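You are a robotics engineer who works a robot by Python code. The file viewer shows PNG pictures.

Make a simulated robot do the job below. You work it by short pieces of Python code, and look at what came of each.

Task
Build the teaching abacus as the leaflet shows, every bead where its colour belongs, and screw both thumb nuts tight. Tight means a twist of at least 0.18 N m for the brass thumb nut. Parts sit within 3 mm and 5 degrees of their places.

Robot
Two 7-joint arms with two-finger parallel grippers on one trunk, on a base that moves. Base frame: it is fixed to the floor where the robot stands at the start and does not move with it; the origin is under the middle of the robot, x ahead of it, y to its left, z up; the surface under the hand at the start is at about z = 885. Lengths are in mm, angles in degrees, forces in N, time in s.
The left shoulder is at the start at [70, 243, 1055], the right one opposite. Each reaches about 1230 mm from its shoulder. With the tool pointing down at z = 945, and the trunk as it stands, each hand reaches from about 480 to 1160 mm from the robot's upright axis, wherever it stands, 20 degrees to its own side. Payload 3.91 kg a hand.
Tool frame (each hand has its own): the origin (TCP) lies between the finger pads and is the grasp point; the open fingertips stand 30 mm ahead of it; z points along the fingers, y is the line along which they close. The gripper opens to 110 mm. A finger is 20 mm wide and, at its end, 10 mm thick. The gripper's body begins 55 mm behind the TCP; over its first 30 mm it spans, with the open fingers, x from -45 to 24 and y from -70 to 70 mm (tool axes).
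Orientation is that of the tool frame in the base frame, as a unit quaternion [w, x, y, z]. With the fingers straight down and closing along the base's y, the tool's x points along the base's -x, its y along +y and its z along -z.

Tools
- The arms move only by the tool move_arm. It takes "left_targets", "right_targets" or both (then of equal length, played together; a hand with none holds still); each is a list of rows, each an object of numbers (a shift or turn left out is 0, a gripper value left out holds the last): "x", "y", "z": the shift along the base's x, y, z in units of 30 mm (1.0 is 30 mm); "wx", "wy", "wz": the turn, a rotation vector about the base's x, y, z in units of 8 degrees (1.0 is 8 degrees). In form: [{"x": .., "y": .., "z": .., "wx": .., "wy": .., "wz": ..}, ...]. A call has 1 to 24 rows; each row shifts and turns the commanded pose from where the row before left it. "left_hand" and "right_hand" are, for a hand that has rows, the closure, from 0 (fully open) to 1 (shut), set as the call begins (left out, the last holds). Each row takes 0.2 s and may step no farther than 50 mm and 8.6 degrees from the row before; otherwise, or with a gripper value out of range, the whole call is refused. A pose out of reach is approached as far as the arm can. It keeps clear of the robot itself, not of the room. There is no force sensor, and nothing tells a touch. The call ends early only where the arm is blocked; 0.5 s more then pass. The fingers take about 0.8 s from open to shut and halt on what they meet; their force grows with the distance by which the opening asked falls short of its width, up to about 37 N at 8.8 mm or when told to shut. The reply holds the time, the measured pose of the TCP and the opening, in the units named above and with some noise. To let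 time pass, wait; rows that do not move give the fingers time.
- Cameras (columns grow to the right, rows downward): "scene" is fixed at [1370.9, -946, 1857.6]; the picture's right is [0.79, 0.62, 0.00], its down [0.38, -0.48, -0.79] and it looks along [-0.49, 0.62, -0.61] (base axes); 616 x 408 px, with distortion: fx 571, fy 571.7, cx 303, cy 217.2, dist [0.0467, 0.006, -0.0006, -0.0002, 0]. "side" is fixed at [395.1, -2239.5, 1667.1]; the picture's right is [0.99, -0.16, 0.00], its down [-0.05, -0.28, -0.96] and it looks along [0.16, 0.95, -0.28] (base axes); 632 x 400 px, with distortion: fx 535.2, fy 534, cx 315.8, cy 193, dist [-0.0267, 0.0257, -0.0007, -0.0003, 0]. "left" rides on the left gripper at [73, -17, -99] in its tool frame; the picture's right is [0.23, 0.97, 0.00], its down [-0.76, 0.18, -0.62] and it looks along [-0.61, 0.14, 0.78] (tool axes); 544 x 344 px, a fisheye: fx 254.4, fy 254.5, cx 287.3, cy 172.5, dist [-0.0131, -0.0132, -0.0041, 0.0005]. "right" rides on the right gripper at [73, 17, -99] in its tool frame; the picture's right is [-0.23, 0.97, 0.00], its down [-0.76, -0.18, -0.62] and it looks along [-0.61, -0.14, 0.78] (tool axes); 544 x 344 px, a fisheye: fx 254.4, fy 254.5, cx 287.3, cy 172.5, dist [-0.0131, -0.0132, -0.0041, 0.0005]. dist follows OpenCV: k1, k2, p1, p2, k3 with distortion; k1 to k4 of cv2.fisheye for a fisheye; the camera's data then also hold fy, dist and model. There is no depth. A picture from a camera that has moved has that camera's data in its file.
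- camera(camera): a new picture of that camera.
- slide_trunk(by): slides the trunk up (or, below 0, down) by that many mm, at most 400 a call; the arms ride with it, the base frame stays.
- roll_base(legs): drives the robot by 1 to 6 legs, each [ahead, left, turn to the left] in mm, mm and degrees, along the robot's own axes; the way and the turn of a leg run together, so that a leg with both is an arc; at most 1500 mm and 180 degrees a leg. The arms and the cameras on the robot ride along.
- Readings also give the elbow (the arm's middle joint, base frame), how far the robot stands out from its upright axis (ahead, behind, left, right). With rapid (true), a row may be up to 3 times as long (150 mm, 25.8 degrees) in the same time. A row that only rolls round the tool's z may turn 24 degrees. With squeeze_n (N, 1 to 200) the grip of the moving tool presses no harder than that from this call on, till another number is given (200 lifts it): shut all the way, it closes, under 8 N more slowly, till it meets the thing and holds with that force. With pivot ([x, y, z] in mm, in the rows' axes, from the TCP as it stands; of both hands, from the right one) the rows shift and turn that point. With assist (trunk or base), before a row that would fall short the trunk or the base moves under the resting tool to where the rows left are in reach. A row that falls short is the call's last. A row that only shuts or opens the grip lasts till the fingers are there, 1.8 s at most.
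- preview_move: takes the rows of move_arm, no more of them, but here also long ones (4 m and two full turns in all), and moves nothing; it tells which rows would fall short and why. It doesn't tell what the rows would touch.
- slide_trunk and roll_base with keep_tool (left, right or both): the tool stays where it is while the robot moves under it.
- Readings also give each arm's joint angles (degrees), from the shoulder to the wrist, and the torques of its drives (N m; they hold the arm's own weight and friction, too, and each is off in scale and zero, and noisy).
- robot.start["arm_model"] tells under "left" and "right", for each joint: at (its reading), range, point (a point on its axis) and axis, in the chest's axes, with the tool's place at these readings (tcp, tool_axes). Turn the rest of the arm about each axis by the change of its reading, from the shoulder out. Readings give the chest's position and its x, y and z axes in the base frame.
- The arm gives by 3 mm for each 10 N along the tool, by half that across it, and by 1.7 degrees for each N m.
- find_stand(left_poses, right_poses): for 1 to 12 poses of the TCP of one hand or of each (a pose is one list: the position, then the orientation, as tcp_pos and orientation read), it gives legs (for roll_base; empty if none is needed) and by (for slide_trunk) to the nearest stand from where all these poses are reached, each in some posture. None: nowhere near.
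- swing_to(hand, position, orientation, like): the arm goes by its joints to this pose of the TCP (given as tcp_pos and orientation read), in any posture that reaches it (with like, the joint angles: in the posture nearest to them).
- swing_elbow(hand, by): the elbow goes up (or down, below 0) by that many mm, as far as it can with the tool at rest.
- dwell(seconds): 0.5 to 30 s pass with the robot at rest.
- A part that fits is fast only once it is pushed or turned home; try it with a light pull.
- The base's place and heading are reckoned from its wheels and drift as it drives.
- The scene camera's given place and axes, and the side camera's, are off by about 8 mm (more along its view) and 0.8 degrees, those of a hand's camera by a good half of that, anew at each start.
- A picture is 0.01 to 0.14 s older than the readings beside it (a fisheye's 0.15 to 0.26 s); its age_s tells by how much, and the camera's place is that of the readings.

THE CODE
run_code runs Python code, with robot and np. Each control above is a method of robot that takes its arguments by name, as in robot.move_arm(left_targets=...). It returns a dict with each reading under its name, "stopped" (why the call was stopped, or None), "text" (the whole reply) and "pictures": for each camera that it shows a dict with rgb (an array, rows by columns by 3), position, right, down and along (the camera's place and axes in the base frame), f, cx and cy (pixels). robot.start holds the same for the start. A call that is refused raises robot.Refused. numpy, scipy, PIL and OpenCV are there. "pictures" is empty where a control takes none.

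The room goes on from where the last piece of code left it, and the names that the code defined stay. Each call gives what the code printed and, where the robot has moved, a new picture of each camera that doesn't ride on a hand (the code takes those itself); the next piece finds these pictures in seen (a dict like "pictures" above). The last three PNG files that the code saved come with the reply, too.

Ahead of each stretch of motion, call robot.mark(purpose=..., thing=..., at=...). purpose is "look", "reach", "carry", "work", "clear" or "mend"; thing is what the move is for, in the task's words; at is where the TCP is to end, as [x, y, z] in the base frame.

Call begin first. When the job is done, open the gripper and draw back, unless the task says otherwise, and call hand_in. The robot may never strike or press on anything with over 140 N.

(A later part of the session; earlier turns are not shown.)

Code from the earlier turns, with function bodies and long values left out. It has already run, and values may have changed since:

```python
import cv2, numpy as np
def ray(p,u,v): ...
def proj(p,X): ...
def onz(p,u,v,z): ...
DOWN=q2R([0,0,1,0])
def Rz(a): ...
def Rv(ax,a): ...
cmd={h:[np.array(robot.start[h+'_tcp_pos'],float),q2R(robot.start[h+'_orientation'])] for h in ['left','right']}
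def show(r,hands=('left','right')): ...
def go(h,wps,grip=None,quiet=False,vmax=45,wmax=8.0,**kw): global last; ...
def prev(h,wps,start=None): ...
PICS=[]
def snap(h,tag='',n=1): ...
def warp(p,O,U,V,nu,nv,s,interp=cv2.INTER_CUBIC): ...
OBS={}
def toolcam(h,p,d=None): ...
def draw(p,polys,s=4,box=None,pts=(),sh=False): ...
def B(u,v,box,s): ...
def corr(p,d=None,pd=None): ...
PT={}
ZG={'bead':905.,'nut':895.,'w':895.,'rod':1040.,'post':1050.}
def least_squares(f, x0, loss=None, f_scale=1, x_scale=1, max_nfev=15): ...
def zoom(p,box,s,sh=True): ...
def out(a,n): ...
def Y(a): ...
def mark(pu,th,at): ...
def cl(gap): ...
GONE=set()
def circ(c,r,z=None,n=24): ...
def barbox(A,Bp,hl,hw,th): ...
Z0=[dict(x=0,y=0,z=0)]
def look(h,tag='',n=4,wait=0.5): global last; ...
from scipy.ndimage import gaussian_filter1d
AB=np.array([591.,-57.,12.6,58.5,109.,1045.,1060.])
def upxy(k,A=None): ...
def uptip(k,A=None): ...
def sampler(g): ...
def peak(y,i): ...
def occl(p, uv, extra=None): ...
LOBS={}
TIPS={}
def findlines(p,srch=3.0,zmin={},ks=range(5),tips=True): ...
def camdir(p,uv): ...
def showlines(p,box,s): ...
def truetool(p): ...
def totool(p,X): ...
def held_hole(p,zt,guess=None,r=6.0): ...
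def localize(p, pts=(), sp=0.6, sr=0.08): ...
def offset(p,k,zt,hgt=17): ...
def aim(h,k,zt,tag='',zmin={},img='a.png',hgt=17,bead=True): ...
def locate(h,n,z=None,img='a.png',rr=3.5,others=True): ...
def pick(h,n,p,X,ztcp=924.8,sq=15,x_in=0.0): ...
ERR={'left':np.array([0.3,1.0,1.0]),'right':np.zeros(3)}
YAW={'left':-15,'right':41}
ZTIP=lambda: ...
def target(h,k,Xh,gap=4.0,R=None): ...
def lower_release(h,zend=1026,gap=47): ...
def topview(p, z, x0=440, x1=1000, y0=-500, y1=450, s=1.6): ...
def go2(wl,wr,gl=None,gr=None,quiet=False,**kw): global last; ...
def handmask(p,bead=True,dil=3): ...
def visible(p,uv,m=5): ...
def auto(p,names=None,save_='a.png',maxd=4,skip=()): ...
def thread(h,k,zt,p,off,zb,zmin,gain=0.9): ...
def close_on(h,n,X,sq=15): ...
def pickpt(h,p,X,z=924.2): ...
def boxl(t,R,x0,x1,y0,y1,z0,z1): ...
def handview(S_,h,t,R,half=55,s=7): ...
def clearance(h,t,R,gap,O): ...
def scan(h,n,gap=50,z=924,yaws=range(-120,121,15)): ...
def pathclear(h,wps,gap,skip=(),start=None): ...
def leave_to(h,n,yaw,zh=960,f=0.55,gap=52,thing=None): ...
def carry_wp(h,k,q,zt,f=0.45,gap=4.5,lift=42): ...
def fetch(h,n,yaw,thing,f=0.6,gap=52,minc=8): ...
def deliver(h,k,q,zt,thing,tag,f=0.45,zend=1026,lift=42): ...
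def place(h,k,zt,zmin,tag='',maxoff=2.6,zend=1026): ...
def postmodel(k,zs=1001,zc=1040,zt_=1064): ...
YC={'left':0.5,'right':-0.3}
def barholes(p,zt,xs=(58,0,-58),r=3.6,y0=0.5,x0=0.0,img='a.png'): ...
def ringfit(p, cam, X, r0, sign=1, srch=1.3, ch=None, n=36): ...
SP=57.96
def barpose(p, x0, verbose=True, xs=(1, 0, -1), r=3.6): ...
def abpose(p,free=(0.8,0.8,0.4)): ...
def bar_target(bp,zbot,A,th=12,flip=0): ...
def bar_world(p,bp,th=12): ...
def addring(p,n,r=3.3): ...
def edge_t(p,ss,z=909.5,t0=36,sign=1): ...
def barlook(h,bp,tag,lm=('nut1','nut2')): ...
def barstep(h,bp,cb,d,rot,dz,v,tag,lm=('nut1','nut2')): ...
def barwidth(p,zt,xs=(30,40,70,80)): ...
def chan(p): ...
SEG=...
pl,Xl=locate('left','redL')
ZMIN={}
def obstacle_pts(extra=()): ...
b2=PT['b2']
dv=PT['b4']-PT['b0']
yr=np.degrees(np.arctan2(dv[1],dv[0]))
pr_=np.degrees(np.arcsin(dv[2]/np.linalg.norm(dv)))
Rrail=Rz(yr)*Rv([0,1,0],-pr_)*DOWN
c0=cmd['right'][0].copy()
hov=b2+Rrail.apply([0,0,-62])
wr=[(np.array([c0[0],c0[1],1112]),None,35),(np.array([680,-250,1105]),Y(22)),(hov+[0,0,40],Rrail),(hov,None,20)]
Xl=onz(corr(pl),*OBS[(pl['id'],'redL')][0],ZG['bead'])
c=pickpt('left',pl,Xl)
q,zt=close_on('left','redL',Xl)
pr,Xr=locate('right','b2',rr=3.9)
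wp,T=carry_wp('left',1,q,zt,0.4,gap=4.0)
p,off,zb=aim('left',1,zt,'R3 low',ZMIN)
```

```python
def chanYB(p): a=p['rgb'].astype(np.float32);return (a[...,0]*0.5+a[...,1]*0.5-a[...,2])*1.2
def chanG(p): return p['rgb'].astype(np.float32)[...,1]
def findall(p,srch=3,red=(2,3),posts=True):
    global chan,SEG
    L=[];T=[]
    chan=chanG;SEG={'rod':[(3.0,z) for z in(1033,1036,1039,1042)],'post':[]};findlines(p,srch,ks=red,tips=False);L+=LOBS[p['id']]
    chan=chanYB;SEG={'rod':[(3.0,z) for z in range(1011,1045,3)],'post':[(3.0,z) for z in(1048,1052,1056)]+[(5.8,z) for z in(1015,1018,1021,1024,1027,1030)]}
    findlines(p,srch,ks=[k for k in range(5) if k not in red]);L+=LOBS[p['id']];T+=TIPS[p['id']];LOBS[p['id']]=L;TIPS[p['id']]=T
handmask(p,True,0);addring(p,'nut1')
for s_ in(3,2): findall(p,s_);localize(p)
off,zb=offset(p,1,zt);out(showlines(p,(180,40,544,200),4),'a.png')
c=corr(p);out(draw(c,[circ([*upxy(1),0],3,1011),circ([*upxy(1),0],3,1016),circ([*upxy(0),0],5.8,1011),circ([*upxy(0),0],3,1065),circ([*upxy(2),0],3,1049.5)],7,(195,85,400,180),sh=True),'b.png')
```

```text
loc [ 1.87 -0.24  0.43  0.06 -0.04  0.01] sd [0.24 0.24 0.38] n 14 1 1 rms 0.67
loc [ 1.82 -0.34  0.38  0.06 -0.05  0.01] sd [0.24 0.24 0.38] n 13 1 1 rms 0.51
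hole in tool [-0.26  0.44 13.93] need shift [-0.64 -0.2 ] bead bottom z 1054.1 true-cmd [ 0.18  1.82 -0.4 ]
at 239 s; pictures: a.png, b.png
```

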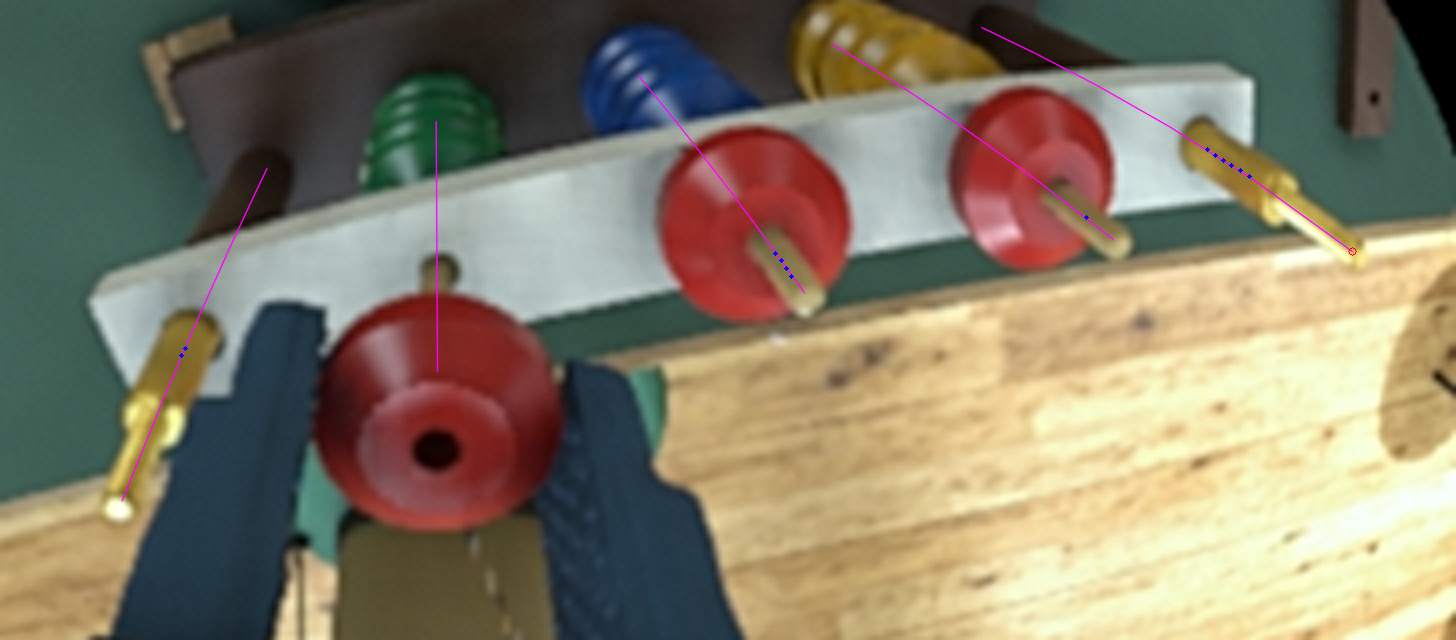

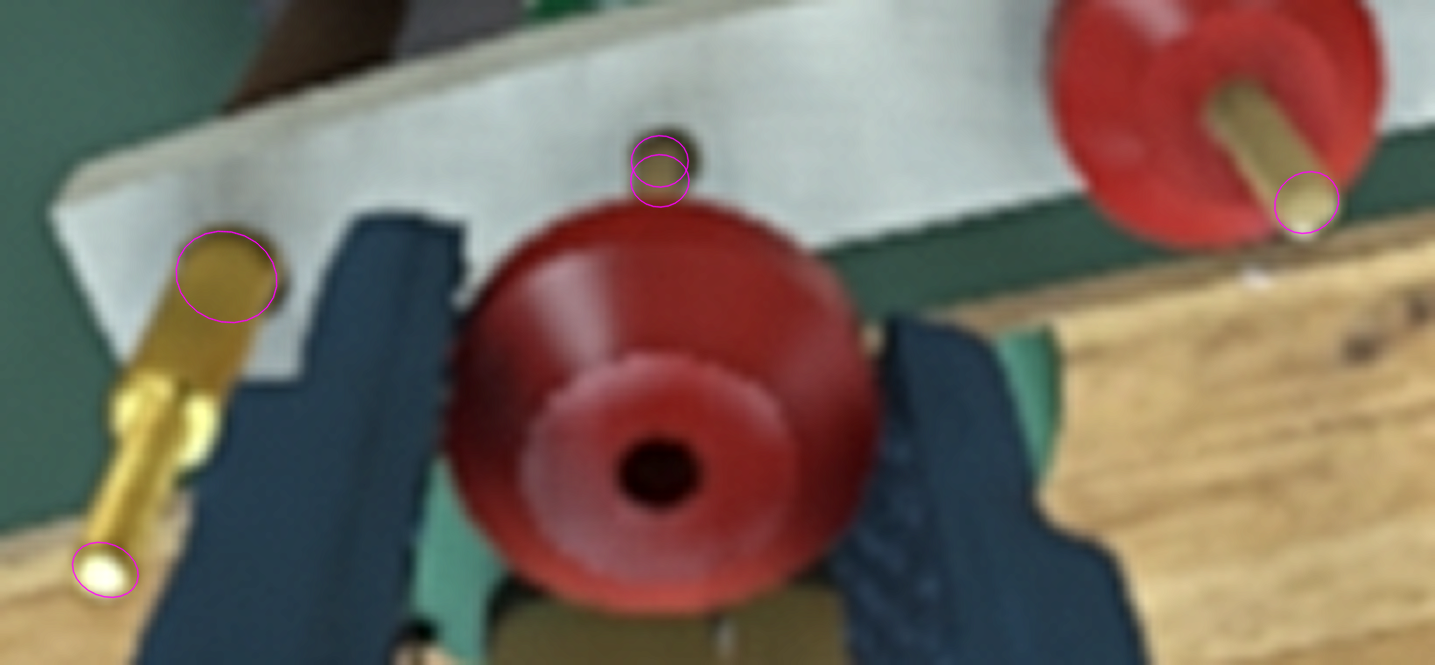

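```python
def aim(h,k,zt,tag='',zmin={},img='a.png',hgt=17,bead=True):
    p=look(h,tag);handmask(p,bead,0)
    for n in('nut1','nut2'):
        if n not in GONE and not occl(p,proj(corr(p),PT[n])[0]) and h=='left' and n=='nut1': addring(p,n)
    for s_ in(3.5,2): findall(p,s_);localize(p)
    off,zb=offset(p,k,zt,hgt)
    if img: out(showlines(p,(90,0,490,200),4),img)
    return p,off,zb
ok,q,off=thread('left',1,zt,p,off,zb,ZMIN)
if ok:
    lower_release('left',1045);pp=look('left','R3 rel');out(zoom(pp,(60,0,544,200),3),'c.png')
```

```text
cam-tool [ 576.3   -1.9 1073.6] vs cmd [-1.5  1.4 -0.2] [ 0.08  0.2  -0.13]
loc [ 0.9  -0.12  0.25  0.06 -0.04  0.02] sd [0.28 0.26 0.58] n 11 0 1 rms 0.46
loc [ 0.92 -0.1   0.24  0.06 -0.04  0.02] sd [0.28 0.25 0.58] n 11 0 1 rms 0.43
hole in tool [-0.25  0.45 13.93] need shift [0.59 0.41] bead bottom z 1042.8 true-cmd [-0.47  1.38 -0.05]
lag 0.34 moved in fingers 0.01 OK
left tcp [ 576.5   -2.3 1045.1] err [-1.3  1.   0.1] rot err [ 0.14  0.21 -0.06] gap 47.0 q [119.1  31.4 -99.3 120.4 -65.9  83.3  70.4]
t 242.3 stopped None
cam-tool [ 576.9   -2.6 1045.2] vs cmd [-0.9  0.8  0.2] [ 0.19  0.12 -0.07]
at 243 s; pictures: scene, side, b.png, c.png
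```

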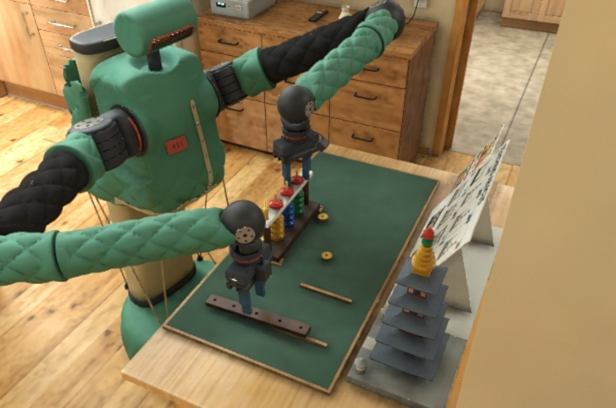

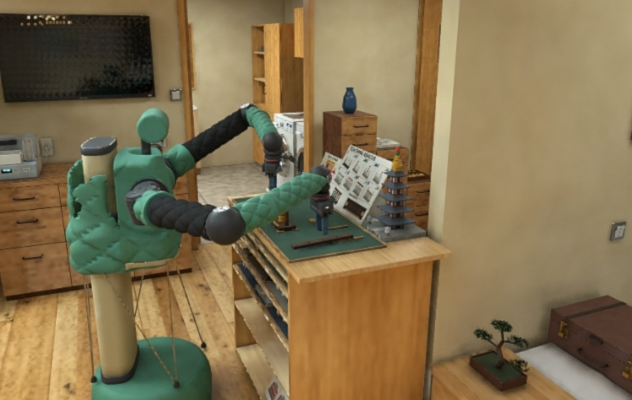

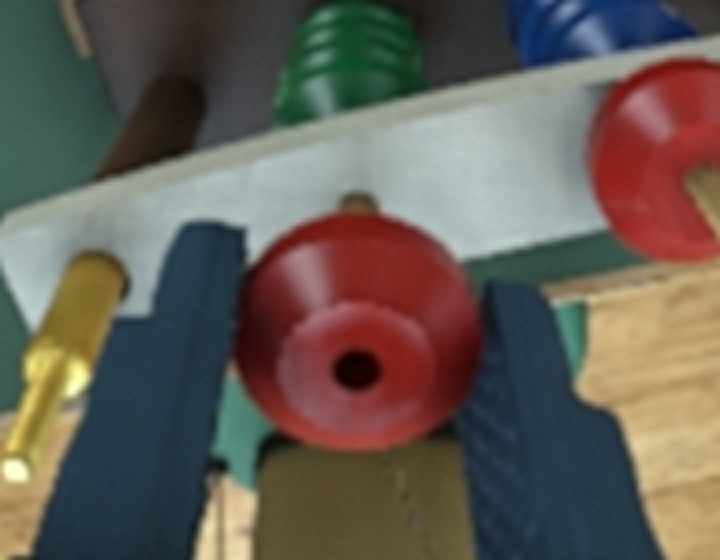

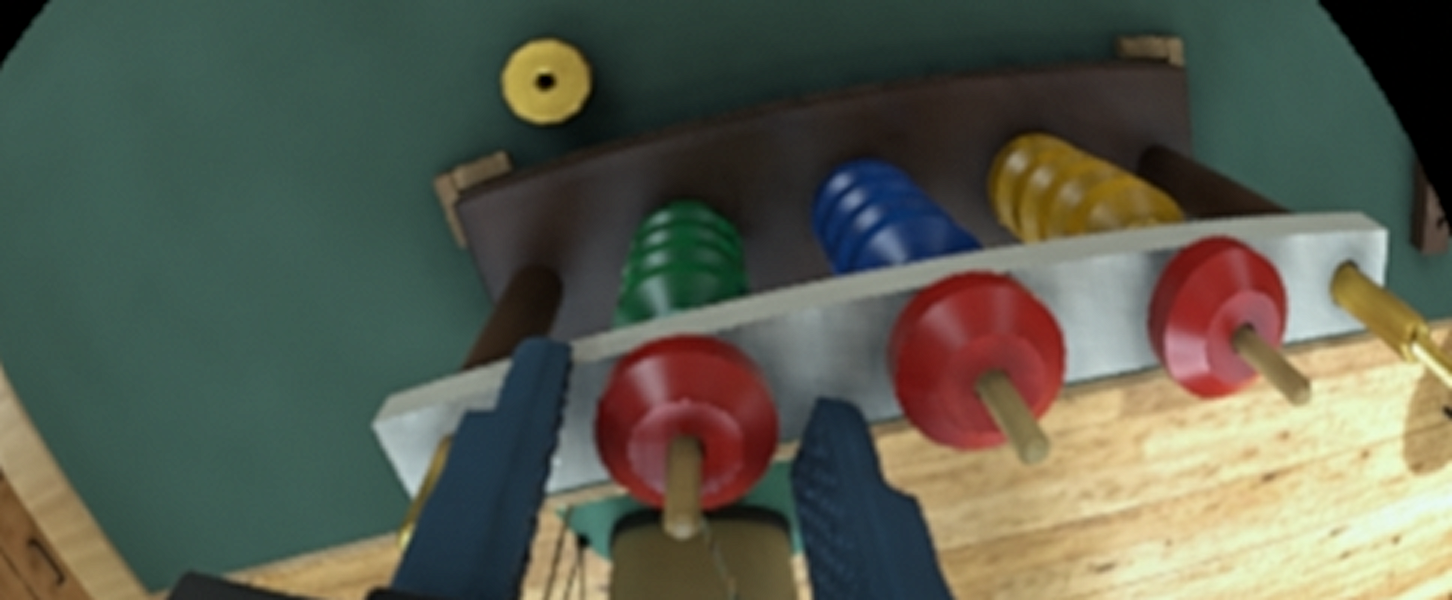

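```python
def polyfit(p,cam,X,r0=14.5,srch=2.5,n=144,arc=None):
    sm=sampler(chanYB(p));a=np.linspace(0,2*np.pi,n,endpoint=False);rs=np.arange(r0-srch,r0+srch,0.05)
    Pp=np.array(X)+np.stack([np.cos(a)[:,None]*rs,np.sin(a)[:,None]*rs,0*a[:,None]*rs],-1)
    pr=sm(proj(cam,Pp.reshape(-1,3)).reshape(n,-1,2));gr=-np.gradient(gaussian_filter1d(pr,3,axis=1),axis=1)
    e=np.array([rs[0]+0.05*peak(g,int(np.argmax(g))) for g in gr]);m=np.ones(n,bool) if arc is None else arc(a)
    res={}
    for N in(8,10,12,14,16):
        A=np.stack([1+0*a,np.cos(a),np.sin(a),np.cos(2*a),np.sin(2*a),np.cos(N*a),np.sin(N*a)],1)[m];s=np.linalg.lstsq(A,e[m],rcond=None)[0]
        res[N]=(round(float(np.hypot(s[5],s[6])),3),round(float((np.degrees(np.arctan2(s[6],s[5]))/N+180/N)%(360/N)),1))
    print('r',round(s[0],2),'centre shift',s[1:3].round(2),'(amp, flat normal azimuth)',res)
for x in (pp,p,q): polyfit(x,corr(x),PT['nut1'])
pn=[x for x in PICS if x['tag']=='red2 hover'][0];polyfit(pn,corr(pn),PT['nut2'])
pn2=[x for x in PICS if x['tag']=='blue2 closed'][0];polyfit(pn2,corr(pn2),PT['nut2'])
out(np.hstack([warp(corr(x),PT[n]+[22,22,0],[0,-1,0],[-1,0,0],44,44,12) for x,n in((pp,'nut1'),(pn,'nut2'),(pn2,'nut2'))]),'a.png')
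h_=np.radians(AB[2]);US=np.array([-np.sin(h_),np.cos(h_),0]);FT=np.array([np.cos(h_),np.sin(h_),0])
print(PT['nut1'],(PT['nut1']-[*AB[:2],0])@US,(PT['nut1']-[*AB[:2],0])@FT,PT['nut2'])
print(ringfit(pn2,corr(pn2),PT['nut2'],3.3),ringfit(pp,corr(pp),PT['nut1'],3.3))
```

```text
r 13.65 centre shift [-1.08 -0.67] (amp, flat normal azimuth) {8: (0.014, 15.6), 10: (0.027, 32.3), 12: (0.099, 27.8), 14: (0.019, 3.5), 16: (0.016, 6.9)}
r 13.68 centre shift [ 0.07 -0.47] (amp, flat normal azimuth) {8: (0.054, 16.3), 10: (0.043, 34.2), 12: (0.054, 28.9), 14: (0.038, 7.4), 16: (0.065, 5.0)}
r 13.65 centre shift [-0.07 -0.49] (amp, flat normal azimuth) {8: (0.043, 8.2), 10: (0.015, 6.4), 12: (0.056, 0.5), 14: (0.026, 0.7), 16: (0.049, 20.1)}
r 13.44 centre shift [-0.06 -0.09] (amp, flat normal azimuth) {8: (0.022, 32.5), 10: (0.028, 1.2), 12: (0.14, 24.3), 14: (0.003, 1.4), 16: (0.025, 5.6)}
r 13.37 centre shift [ 0.16 -0.5 ] (amp, flat normal azimuth) {8: (0.013, 32.2), 10: (0.011, 8.6), 12: (0.155, 23.4), 14: (0.003, 22.2), 16: (0.017, 14.3)}
[633.62990006  38.7502896  904.43993846] 84.74480738223203 63.895711927319454 [736.53078853 -81.28922455 904.43119232]
(array([736.71205614, -81.89338741, 904.43119232]), np.float64(3.257162484977027), 0.040962733777919924) (array([632.4517192 ,  38.2725996 , 904.43993846]), np.float64(2.7122003124990126), 0.05468889280066258)
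at 243 s; pictures: a.png
```

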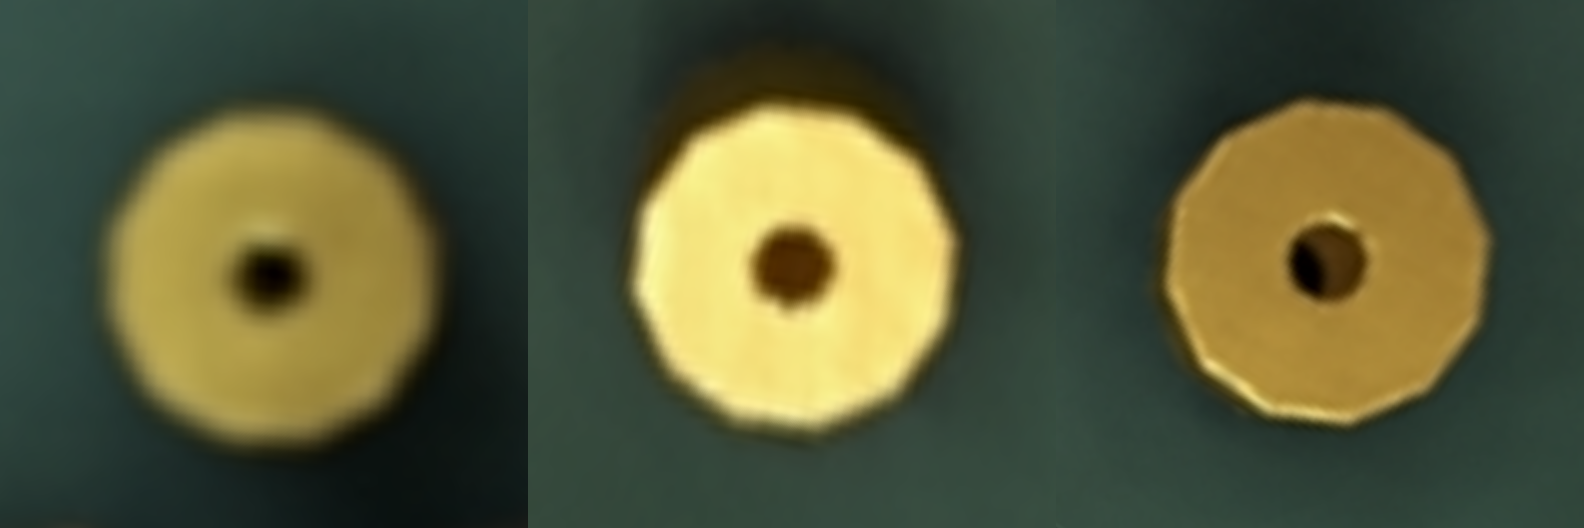

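```python
n1=PT['nut1'];Rn1=Y(AB[2]+180);tg=n1+FT*5-np.array([-0.8,1.0,0]);c0=cmd['left'][0].copy()
wl=[(np.array([c0[0],c0[1],1108]),None,35),(np.array([tg[0]+2,tg[1],1095]),Y(186)),(np.array([tg[0]+2,tg[1],1040]),Rn1,30),(np.array([tg[0],tg[1],988]),None,26)]
print(pathclear('left',wl[1:]+[([tg[0],tg[1],924],None)],42,('nut1',),(wl[0][0],cmd['left'][1])))
prev('left',wl+[([tg[0],tg[1],924],None)])
mark('reach','thumb nut',[tg[0],tg[1],924]);go('left',wl,grip=cl(42))
pl,Xl=locate('left','nut1',rr=3.2)
t,R=truetool(pl);print('tool t',(t-[*AB[:2],0])@FT,'nut t',(Xl-[*AB[:2],0])@FT)
```

```text
(7.1, 'body', array([639.,  39., 924.]))
every row is in reach
left tcp [638.5  39.1 988. ] err [-0.8  0.2  0. ] rot err [-0.15  0.33 -0.16] gap 42.9 q [ 118.    34.  -107.1  117.1  -69.9   79.1   90.7]
t 245.3 stopped None
cam-tool [638.3  39.9 987.6] vs cmd [-1.   1.  -0.4] [-0.07  0.35 -0.15]
nut1 model [633.6  38.8 904.4] seen [633.2  38.1 904.4] in tool [-4.9  0.6 83.2]
tool t 68.67420088860608 nut t 63.30237999165678
at 246 s; pictures: scene, side, a.png
```

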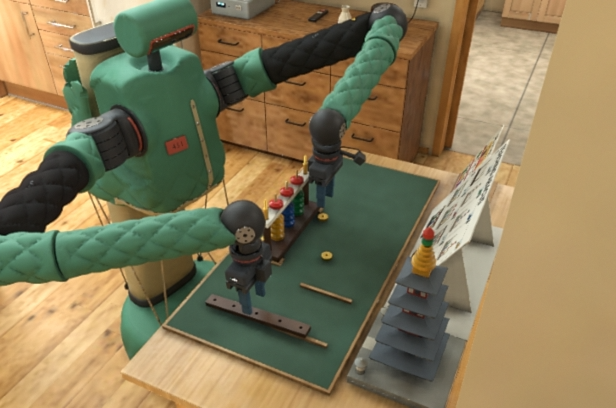

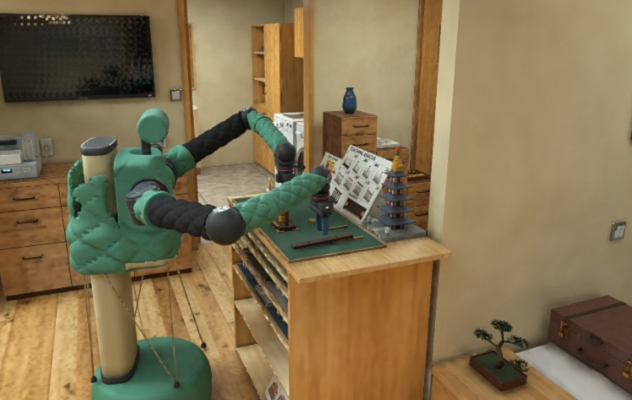

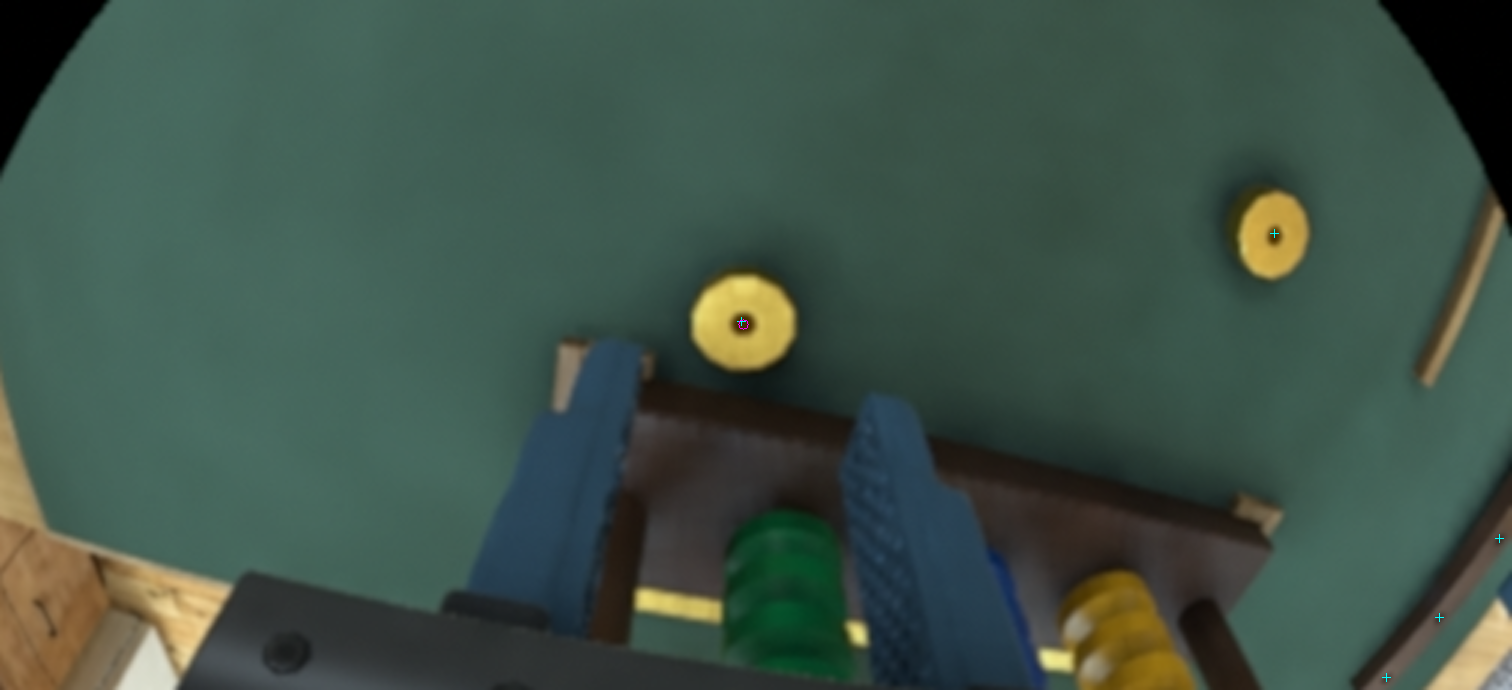

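```python
cL=cmd['left'][0].copy();cL[2]=924.0
t,R=truetool(pr);d=totool(pr,Xr);cR=pr['cmd'][0]+R.apply([d[0],d[1]-YC['right'],d[2]-16.5]);print(cR)
mark('reach','dark rail',cR)
go2([(cL+[0,0,8],None,14),(cL,None,4)],[(cR+Rrail.apply([0,0,-8]),None,10),(cR,None,4)])
last=robot.move_arm(left_targets=Z0,right_targets=Z0,left_hand=1.0,right_hand=1.0,squeeze_n=22);show(last)
qn=look('left','nut1 closed');handmask(qn,True,1);GONE.add('nut1');addring(qn,'nut2');localize(qn)
ztn=truetool(qn)[0][2]-ZG['nut'];print(ztn,held_hole(qn,ztn,[-5,0.5,ztn],5.5))
qr=look('right','rail closed',wait=0);bp,uv=barpose(qr,[0,-0.3,17,0,0],r=3.9);print(totool(qr,PT['b2']))
out(zoom(qn,(190,90,390,220),4),'b.png');out(zoom(qr,(40,0,544,230),3),'a.png')
```

```text
[ 737.31819705 -336.50964394  926.41748018]
left tcp [637.8  39.6 925.5] err [-1.5  0.7  1.5] rot err [-0.15  0.33 -0.28] gap 42.9 q [ 113.7   33.8 -109.7  118.5  -75.4   75.6   92.5]
right tcp [ 734.5 -336.3  926.3] err [-2.8  0.2 -0.1] rot err [ 0.12  0.04 -0.  ] gap 47.9 q [ 100.2   60.3  -95.4  110.3  -86.1   89.  -143.9]
t 247.9 stopped None
left tcp [637.7  39.7 925.7] err [-1.6  0.8  1.7] rot err [ 0.18  0.48 -0.28] gap 25.8 q [ 113.7   33.7 -109.7  118.4  -75.2   75.8   92.4]
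right tcp [ 734.5 -335.8  926.7] err [-2.8  0.7  0.3] rot err [ 0.02 -0.09 -0.01] gap 27.5 q [ 100.2   60.3  -95.3  110.4  -86.2   89.1 -143.8]
t 249.4 stopped None
cam-tool [637.8  39.3 924.7] vs cmd [-1.5  0.4  0.7] [ 0.1   0.49 -0.21]
loc [ 0.86  0.7  -0.71  0.06 -0.03  0.05] sd [0.32 0.51 0.44] n 0 0 1 rms 0.53
19.475550597544384 (array([-5.1060678 ,  0.07123675, 19.4755506 ]), array([285.99786742, 153.47156964]))
cam-tool [ 734.4 -335.9  927.1] vs cmd [-2.9  0.6  0.6] [-0.01 -0.05 -0.03]
bar [ 0.54 -0.26 16.13  0.09 -1.32] sd [0.08 0.04 0.2  0.05 0.19] [(3.89, 0.03), (3.86, 0.06), (4.62, 0.35)] res [ 0.08 -0.01 -0.18  0.02  0.12 -0.01]
[-0.41773109 -1.38386894 16.68658038]
at 250 s; pictures: scene, side, b.png, a.png
```

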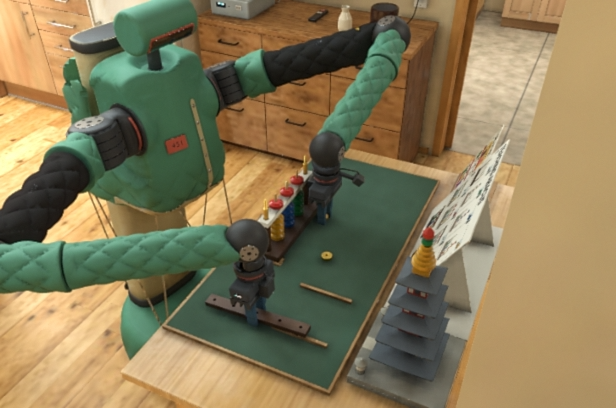

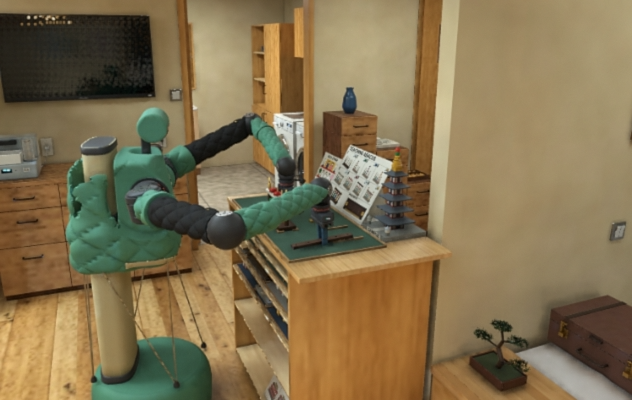

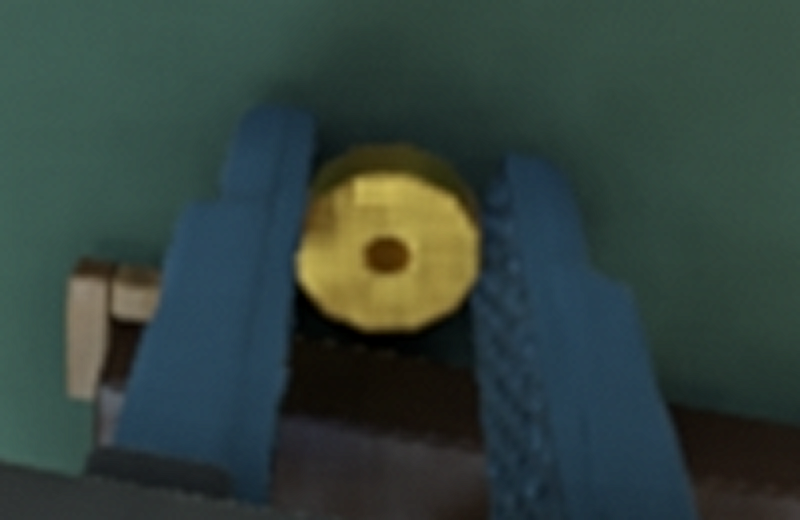

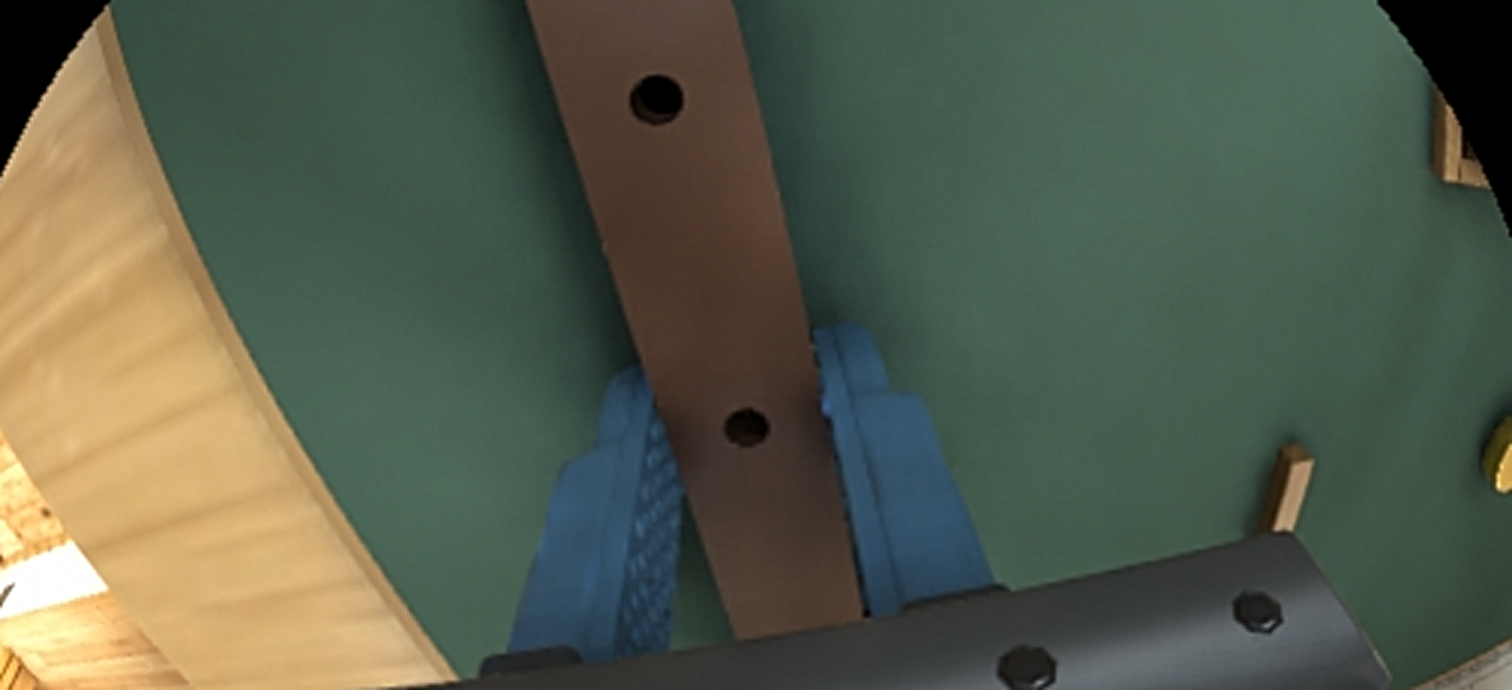

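```python
for i in range(5): GONE.add('b%d'%i)
def baredges(p,bp,xs=(-38,-30,24,32,40,48,66,72)):
    tc=toolcam(p['cam'],p);a=p['rgb'].astype(np.float32);sm=sampler(a[...,0]);o=[]
    for x in xs:
        z=bp[2]+np.sin(np.radians(bp[4]))*x;y0=bp[1]+np.sin(np.radians(bp[3]))*x
        for s in(-1,1):
            ys=y0+s*np.arange(12.5,17,0.05);X=np.stack([0*ys+x,ys,0*ys+z],1)
            gr=np.abs(np.gradient(gaussian_filter1d(np.mean([sm(proj(tc,X+[d,0,0])) for d in(-2,-1,0,1,2)],0),4)));i=6+int(np.argmax(gr[6:-6]));o.append((x,s,12.5+0.05*peak(gr,i),gr[i]/0.05))
    return np.array(o)
bpr,uv=barpose(qr,[0,-0.3,16.7,0,0],r=3.9,xs=(1,0));print(baredges(qr,bpr).round(2).T)
T,RT=bar_target(bpr,1070,AB,flip=180);print(T,RT.apply([np.cos(np.radians(bpr[3])),np.sin(np.radians(bpr[3])),0]))
Tc=T-np.array([-2.0,0.8,0.3]);cR=cmd['right'][0].copy();cL=cmd['left'][0].copy()
WL=np.array([*AB[:2],1150])+US*235+FT*75
wl=[(cL+[0,0,25]+FT*3,None,25),(cL+[0,0,110]+FT*20,None),(WL,Y(250))]
wr=[(cR+[0,0,40],None,20),(np.array([715,-295,1112]),Y(-30),35),(np.array([Tc[0],Tc[1],1110]),RT,35),(Tc,None,7)]
print(pathclear('left',wl,26));prev('left',wl);prev('right',wr+[(Tc-[0,0,32],None)])
```

```text
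bar [ 0.4  -0.19 16.34 -0.2   0.02] sd [0.12 0.07 0.25 0.14 1.  ] [(3.88, 0.03), (3.85, 0.06)] res [ 0.  0. -0. -0.]
[[-38.   -38.   -30.   -30.    24.    24.    32.    32.    40.    40.    48.    48.    66.    66.    72.    72.  ]
 [ -1.     1.    -1.     1.    -1.     1.    -1.     1.    -1.     1.    -1.     1.    -1.     1.    -1.     1.  ]
 [ 14.2   13.91  14.21  13.89  14.11  14.06  14.06  14.01  14.09  14.06  13.98  14.07  14.    14.04  14.02  14.33]
 [ 26.26  41.96  29.91  26.61  42.57  30.56  39.98  36.73  37.15  44.53  39.12  40.33  49.14  41.68  51.74  33.89]]
[ 590.93872651  -58.64399563 1098.34063522] [-0.22721076  0.97384561  0.        ]
(7.1, 'body', array([639.,  39., 924.]))
every row is in reach
every row is in reach
at 250 s; pictures: scene, side
```

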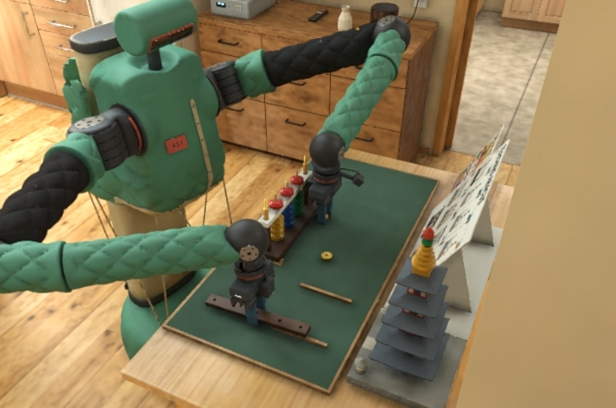

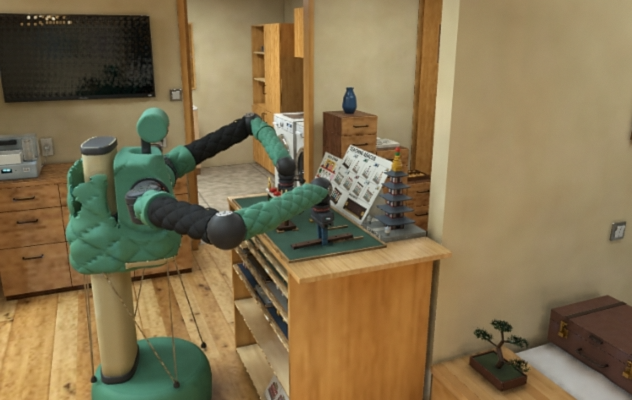

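```python
wr[-1]=(Tc+[0,0,1],None,7)
mark('carry','dark rail',[T[0],T[1],1068]);go2(wl,wr)
p=look('right','rail hover');pw=look('left','wait',wait=0)
def barpose2(p,x0,hw=14.05,verbose=True):
    tc=toolcam(p['cam'],p);x=np.array(x0,float)
    for it in range(2):
        _,uv=barpose(p,x,False,xs=(1,0),r=3.9);E=baredges(p,x);E=E[E[:,3]>12]
        def loc(x,a,b): return np.array([x[0]*0+a,x[1]+np.sin(np.radians(x[3]))*a+b,x[2]+np.sin(np.radians(x[4]))*a])
        rays=[ray(tc,*proj(tc,loc(x,a,s*e))[0]) for a,s,e,_ in E]
        def f(y):
            u=np.array([np.cos(np.radians(y[3])),np.sin(np.radians(y[3])),np.sin(np.radians(y[4]))]);r=[(proj(tc,[y[:3]+u*SP,y[:3]])-uv).ravel()/0.12,(y-x0)/[5,5,2,3,0.7]]
            e=[]
            for (o,d),(a,s,_,_) in zip(rays,E):
                z=y[2]+u[2]*a;X=o+d*(z-o[2])/d[2];e.append((X[1]-y[1]-u[1]*X[0]-s*hw)/0.15)
            return np.concatenate(r+[e])
        s=least_squares(f,x);x=s.x
    if verbose: print('rail',x.round(2),'sd',np.sqrt(np.diag(np.linalg.inv(s.jac.T@s.jac))).round(2),len(E))
    return x,uv
bp0,_=barpose2(qr,bpr);bp1,uv=barpose2(p,bp0)
c=corr(p);out(draw(c,[[[*upxy(k),905],uptip(k)] for k in range(5)],3,(40,0,544,230),pts=[PT[m] for m in PT if m not in GONE],sh=True),'a.png')
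out(draw(corr(pw),[[[*upxy(k),905],uptip(k)] for k in range(5)],3,(40,0,544,230),sh=True),'b.png')
print(bar_world(p,bp1),AB[:3])
```

```text
left tcp [ 609.1  186.9 1150.4] err [-1.2 -0.7  0.4] rot err [-0.41 -0.01  0.05] gap 0.0 q [ 135.6   48.1 -110.3  117.3  -57.5   90.1  134. ]
right tcp [ 591.1  -59.3 1100.4] err [-1.8  0.1  1.4] rot err [-0.02  0.16  0.39] gap 27.5 q [119.6  38.  -94.9 118.9 -63.4  90.7 -23.3]
t 254.7 stopped None
cam-tool [ 591.4  -59.8 1100.1] vs cmd [-1.6 -0.4  1.1] [-0.06  0.13  0.38]
cam-tool [ 608.7  186.8 1150.2] vs cmd [-1.6 -0.8  0.2] [-0.37 -0.03  0.08]
rail [ 0.42 -0.24 16.3  -0.09 -0.11] sd [0.06 0.04 0.15 0.06 0.31] 16
rail [ 0.67 -0.16 15.77  0.07 -0.92] sd [0.07 0.05 0.16 0.06 0.34] 14
(array([ 591.01369573,  -59.22634357, 1072.338404  ]), np.float64(13.242717124088855), np.float64(0.8978689650001754)) [590.66027382 -58.29586232  13.13291304]
at 255 s; pictures: scene, side, a.png, b.png
```

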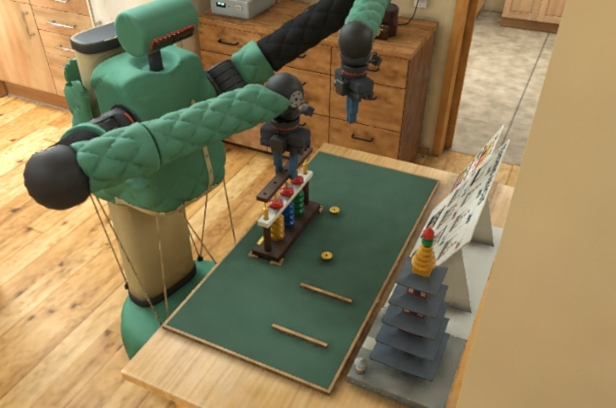

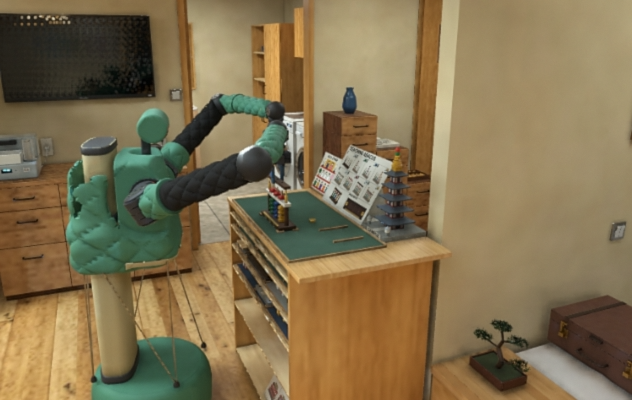

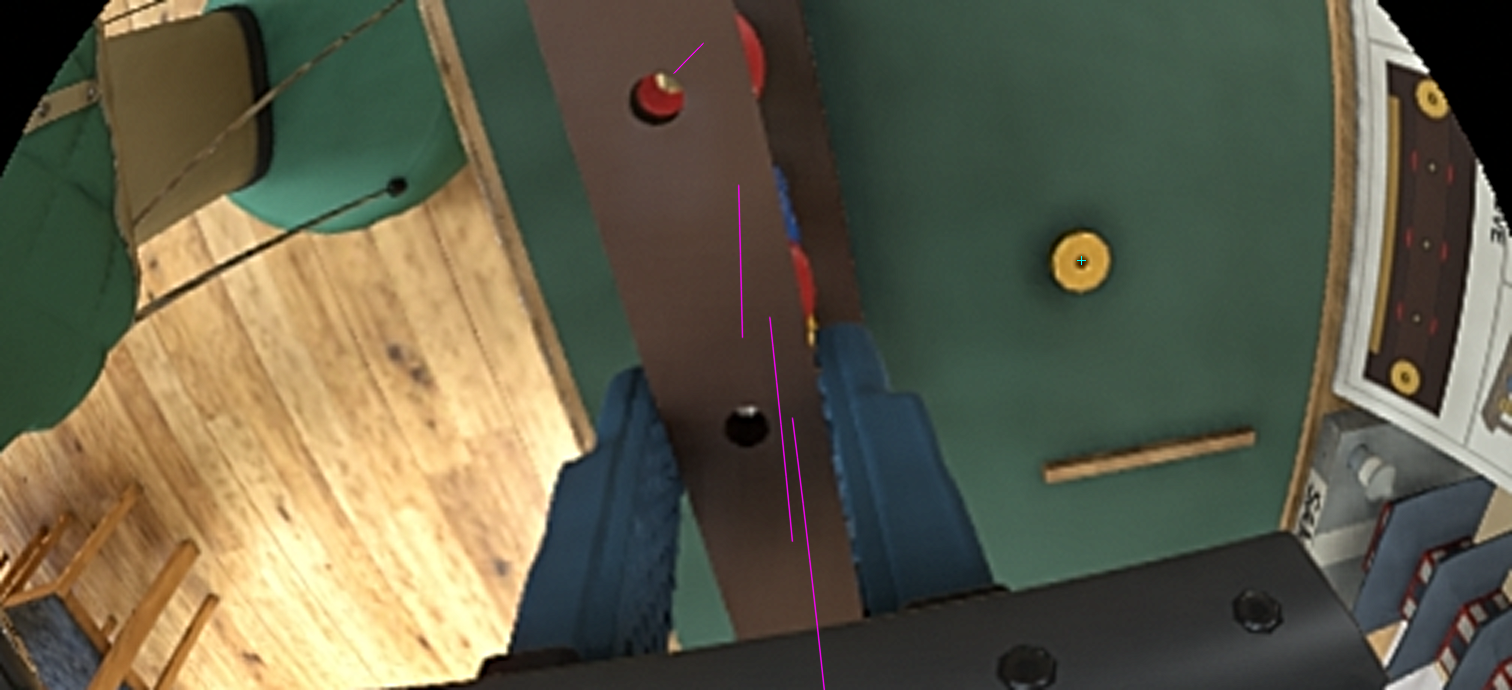

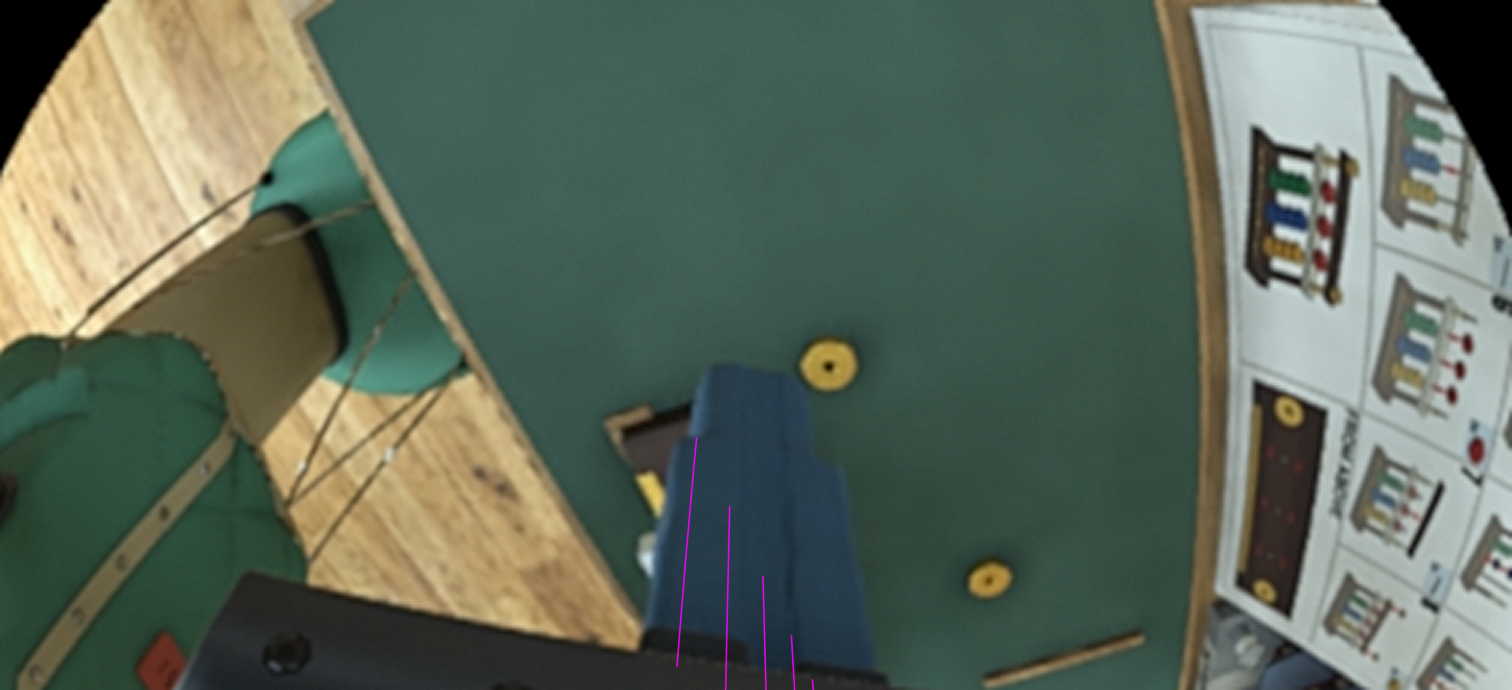

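```python
X=onz(corr(pw),*B(829,366,(40,0),3),ZG['nut']);print('fallen nut',X,(X-[*AB[:2],0])@US,(X-[*AB[:2],0])@FT)
d=(qr['rgb'].astype(int)-p['rgb'].astype(int));print(uv,barpose2(qr,bpr,verbose=False)[1])
addring(p,'nut2');localize(p);cb,hd,pit=bar_world(p,bp0);print(cb,hd,pit,'need',AB[:2]-cb[:2],AB[2]-hd)
print(edge_t(p,[60,40,20,0,-20,-40]))
c=corr(p);box=(239,13,279,53)
out(np.hstack([draw(c,[circ([*upxy(1),0],3,1049.5),circ([*upxy(1),0],2,1050.5)],16,box),draw(c,[],16,box)]),'b.png')
S4=snap('scene','rail hover',8);cs=corr(S4);t,R=truetool(p)
rail=barbox(t+R.apply([bp0[0]+108,bp0[1],bp0[2]]),t+R.apply([bp0[0]-108,bp0[1],bp0[2]]),125,14,12)
out(np.hstack([draw(cs,[[[*upxy(k),905],uptip(k)] for k in range(5)]+rail,7,(235,140,345,270),sh=True),draw(cs,[],7,(235,140,345,270),sh=True)]),'a.png')
```

```text
fallen nut [639.45202136  80.64684565 904.43556503] 124.22273590615299 79.08490759410255
[[258.3998165   32.68339839]
 [288.4058546  142.41847683]] [[258.33012725  32.9541001 ]
 [288.46621136 142.3235288 ]]
loc [-0.03  0.31 -0.11  0.03  0.01  0.01] sd [0.47 0.45 0.56] n 0 0 1 rms 0.26
[ 590.95158108  -59.10618812 1071.66598165] 13.418364541412572 0.1160666865669773 need [-0.29130726  0.81032581] -0.2854514999064204
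[37.48, 37.81, 37.54, 37.61, 37.68, 37.78]
at 255 s; pictures: b.png, a.png
```

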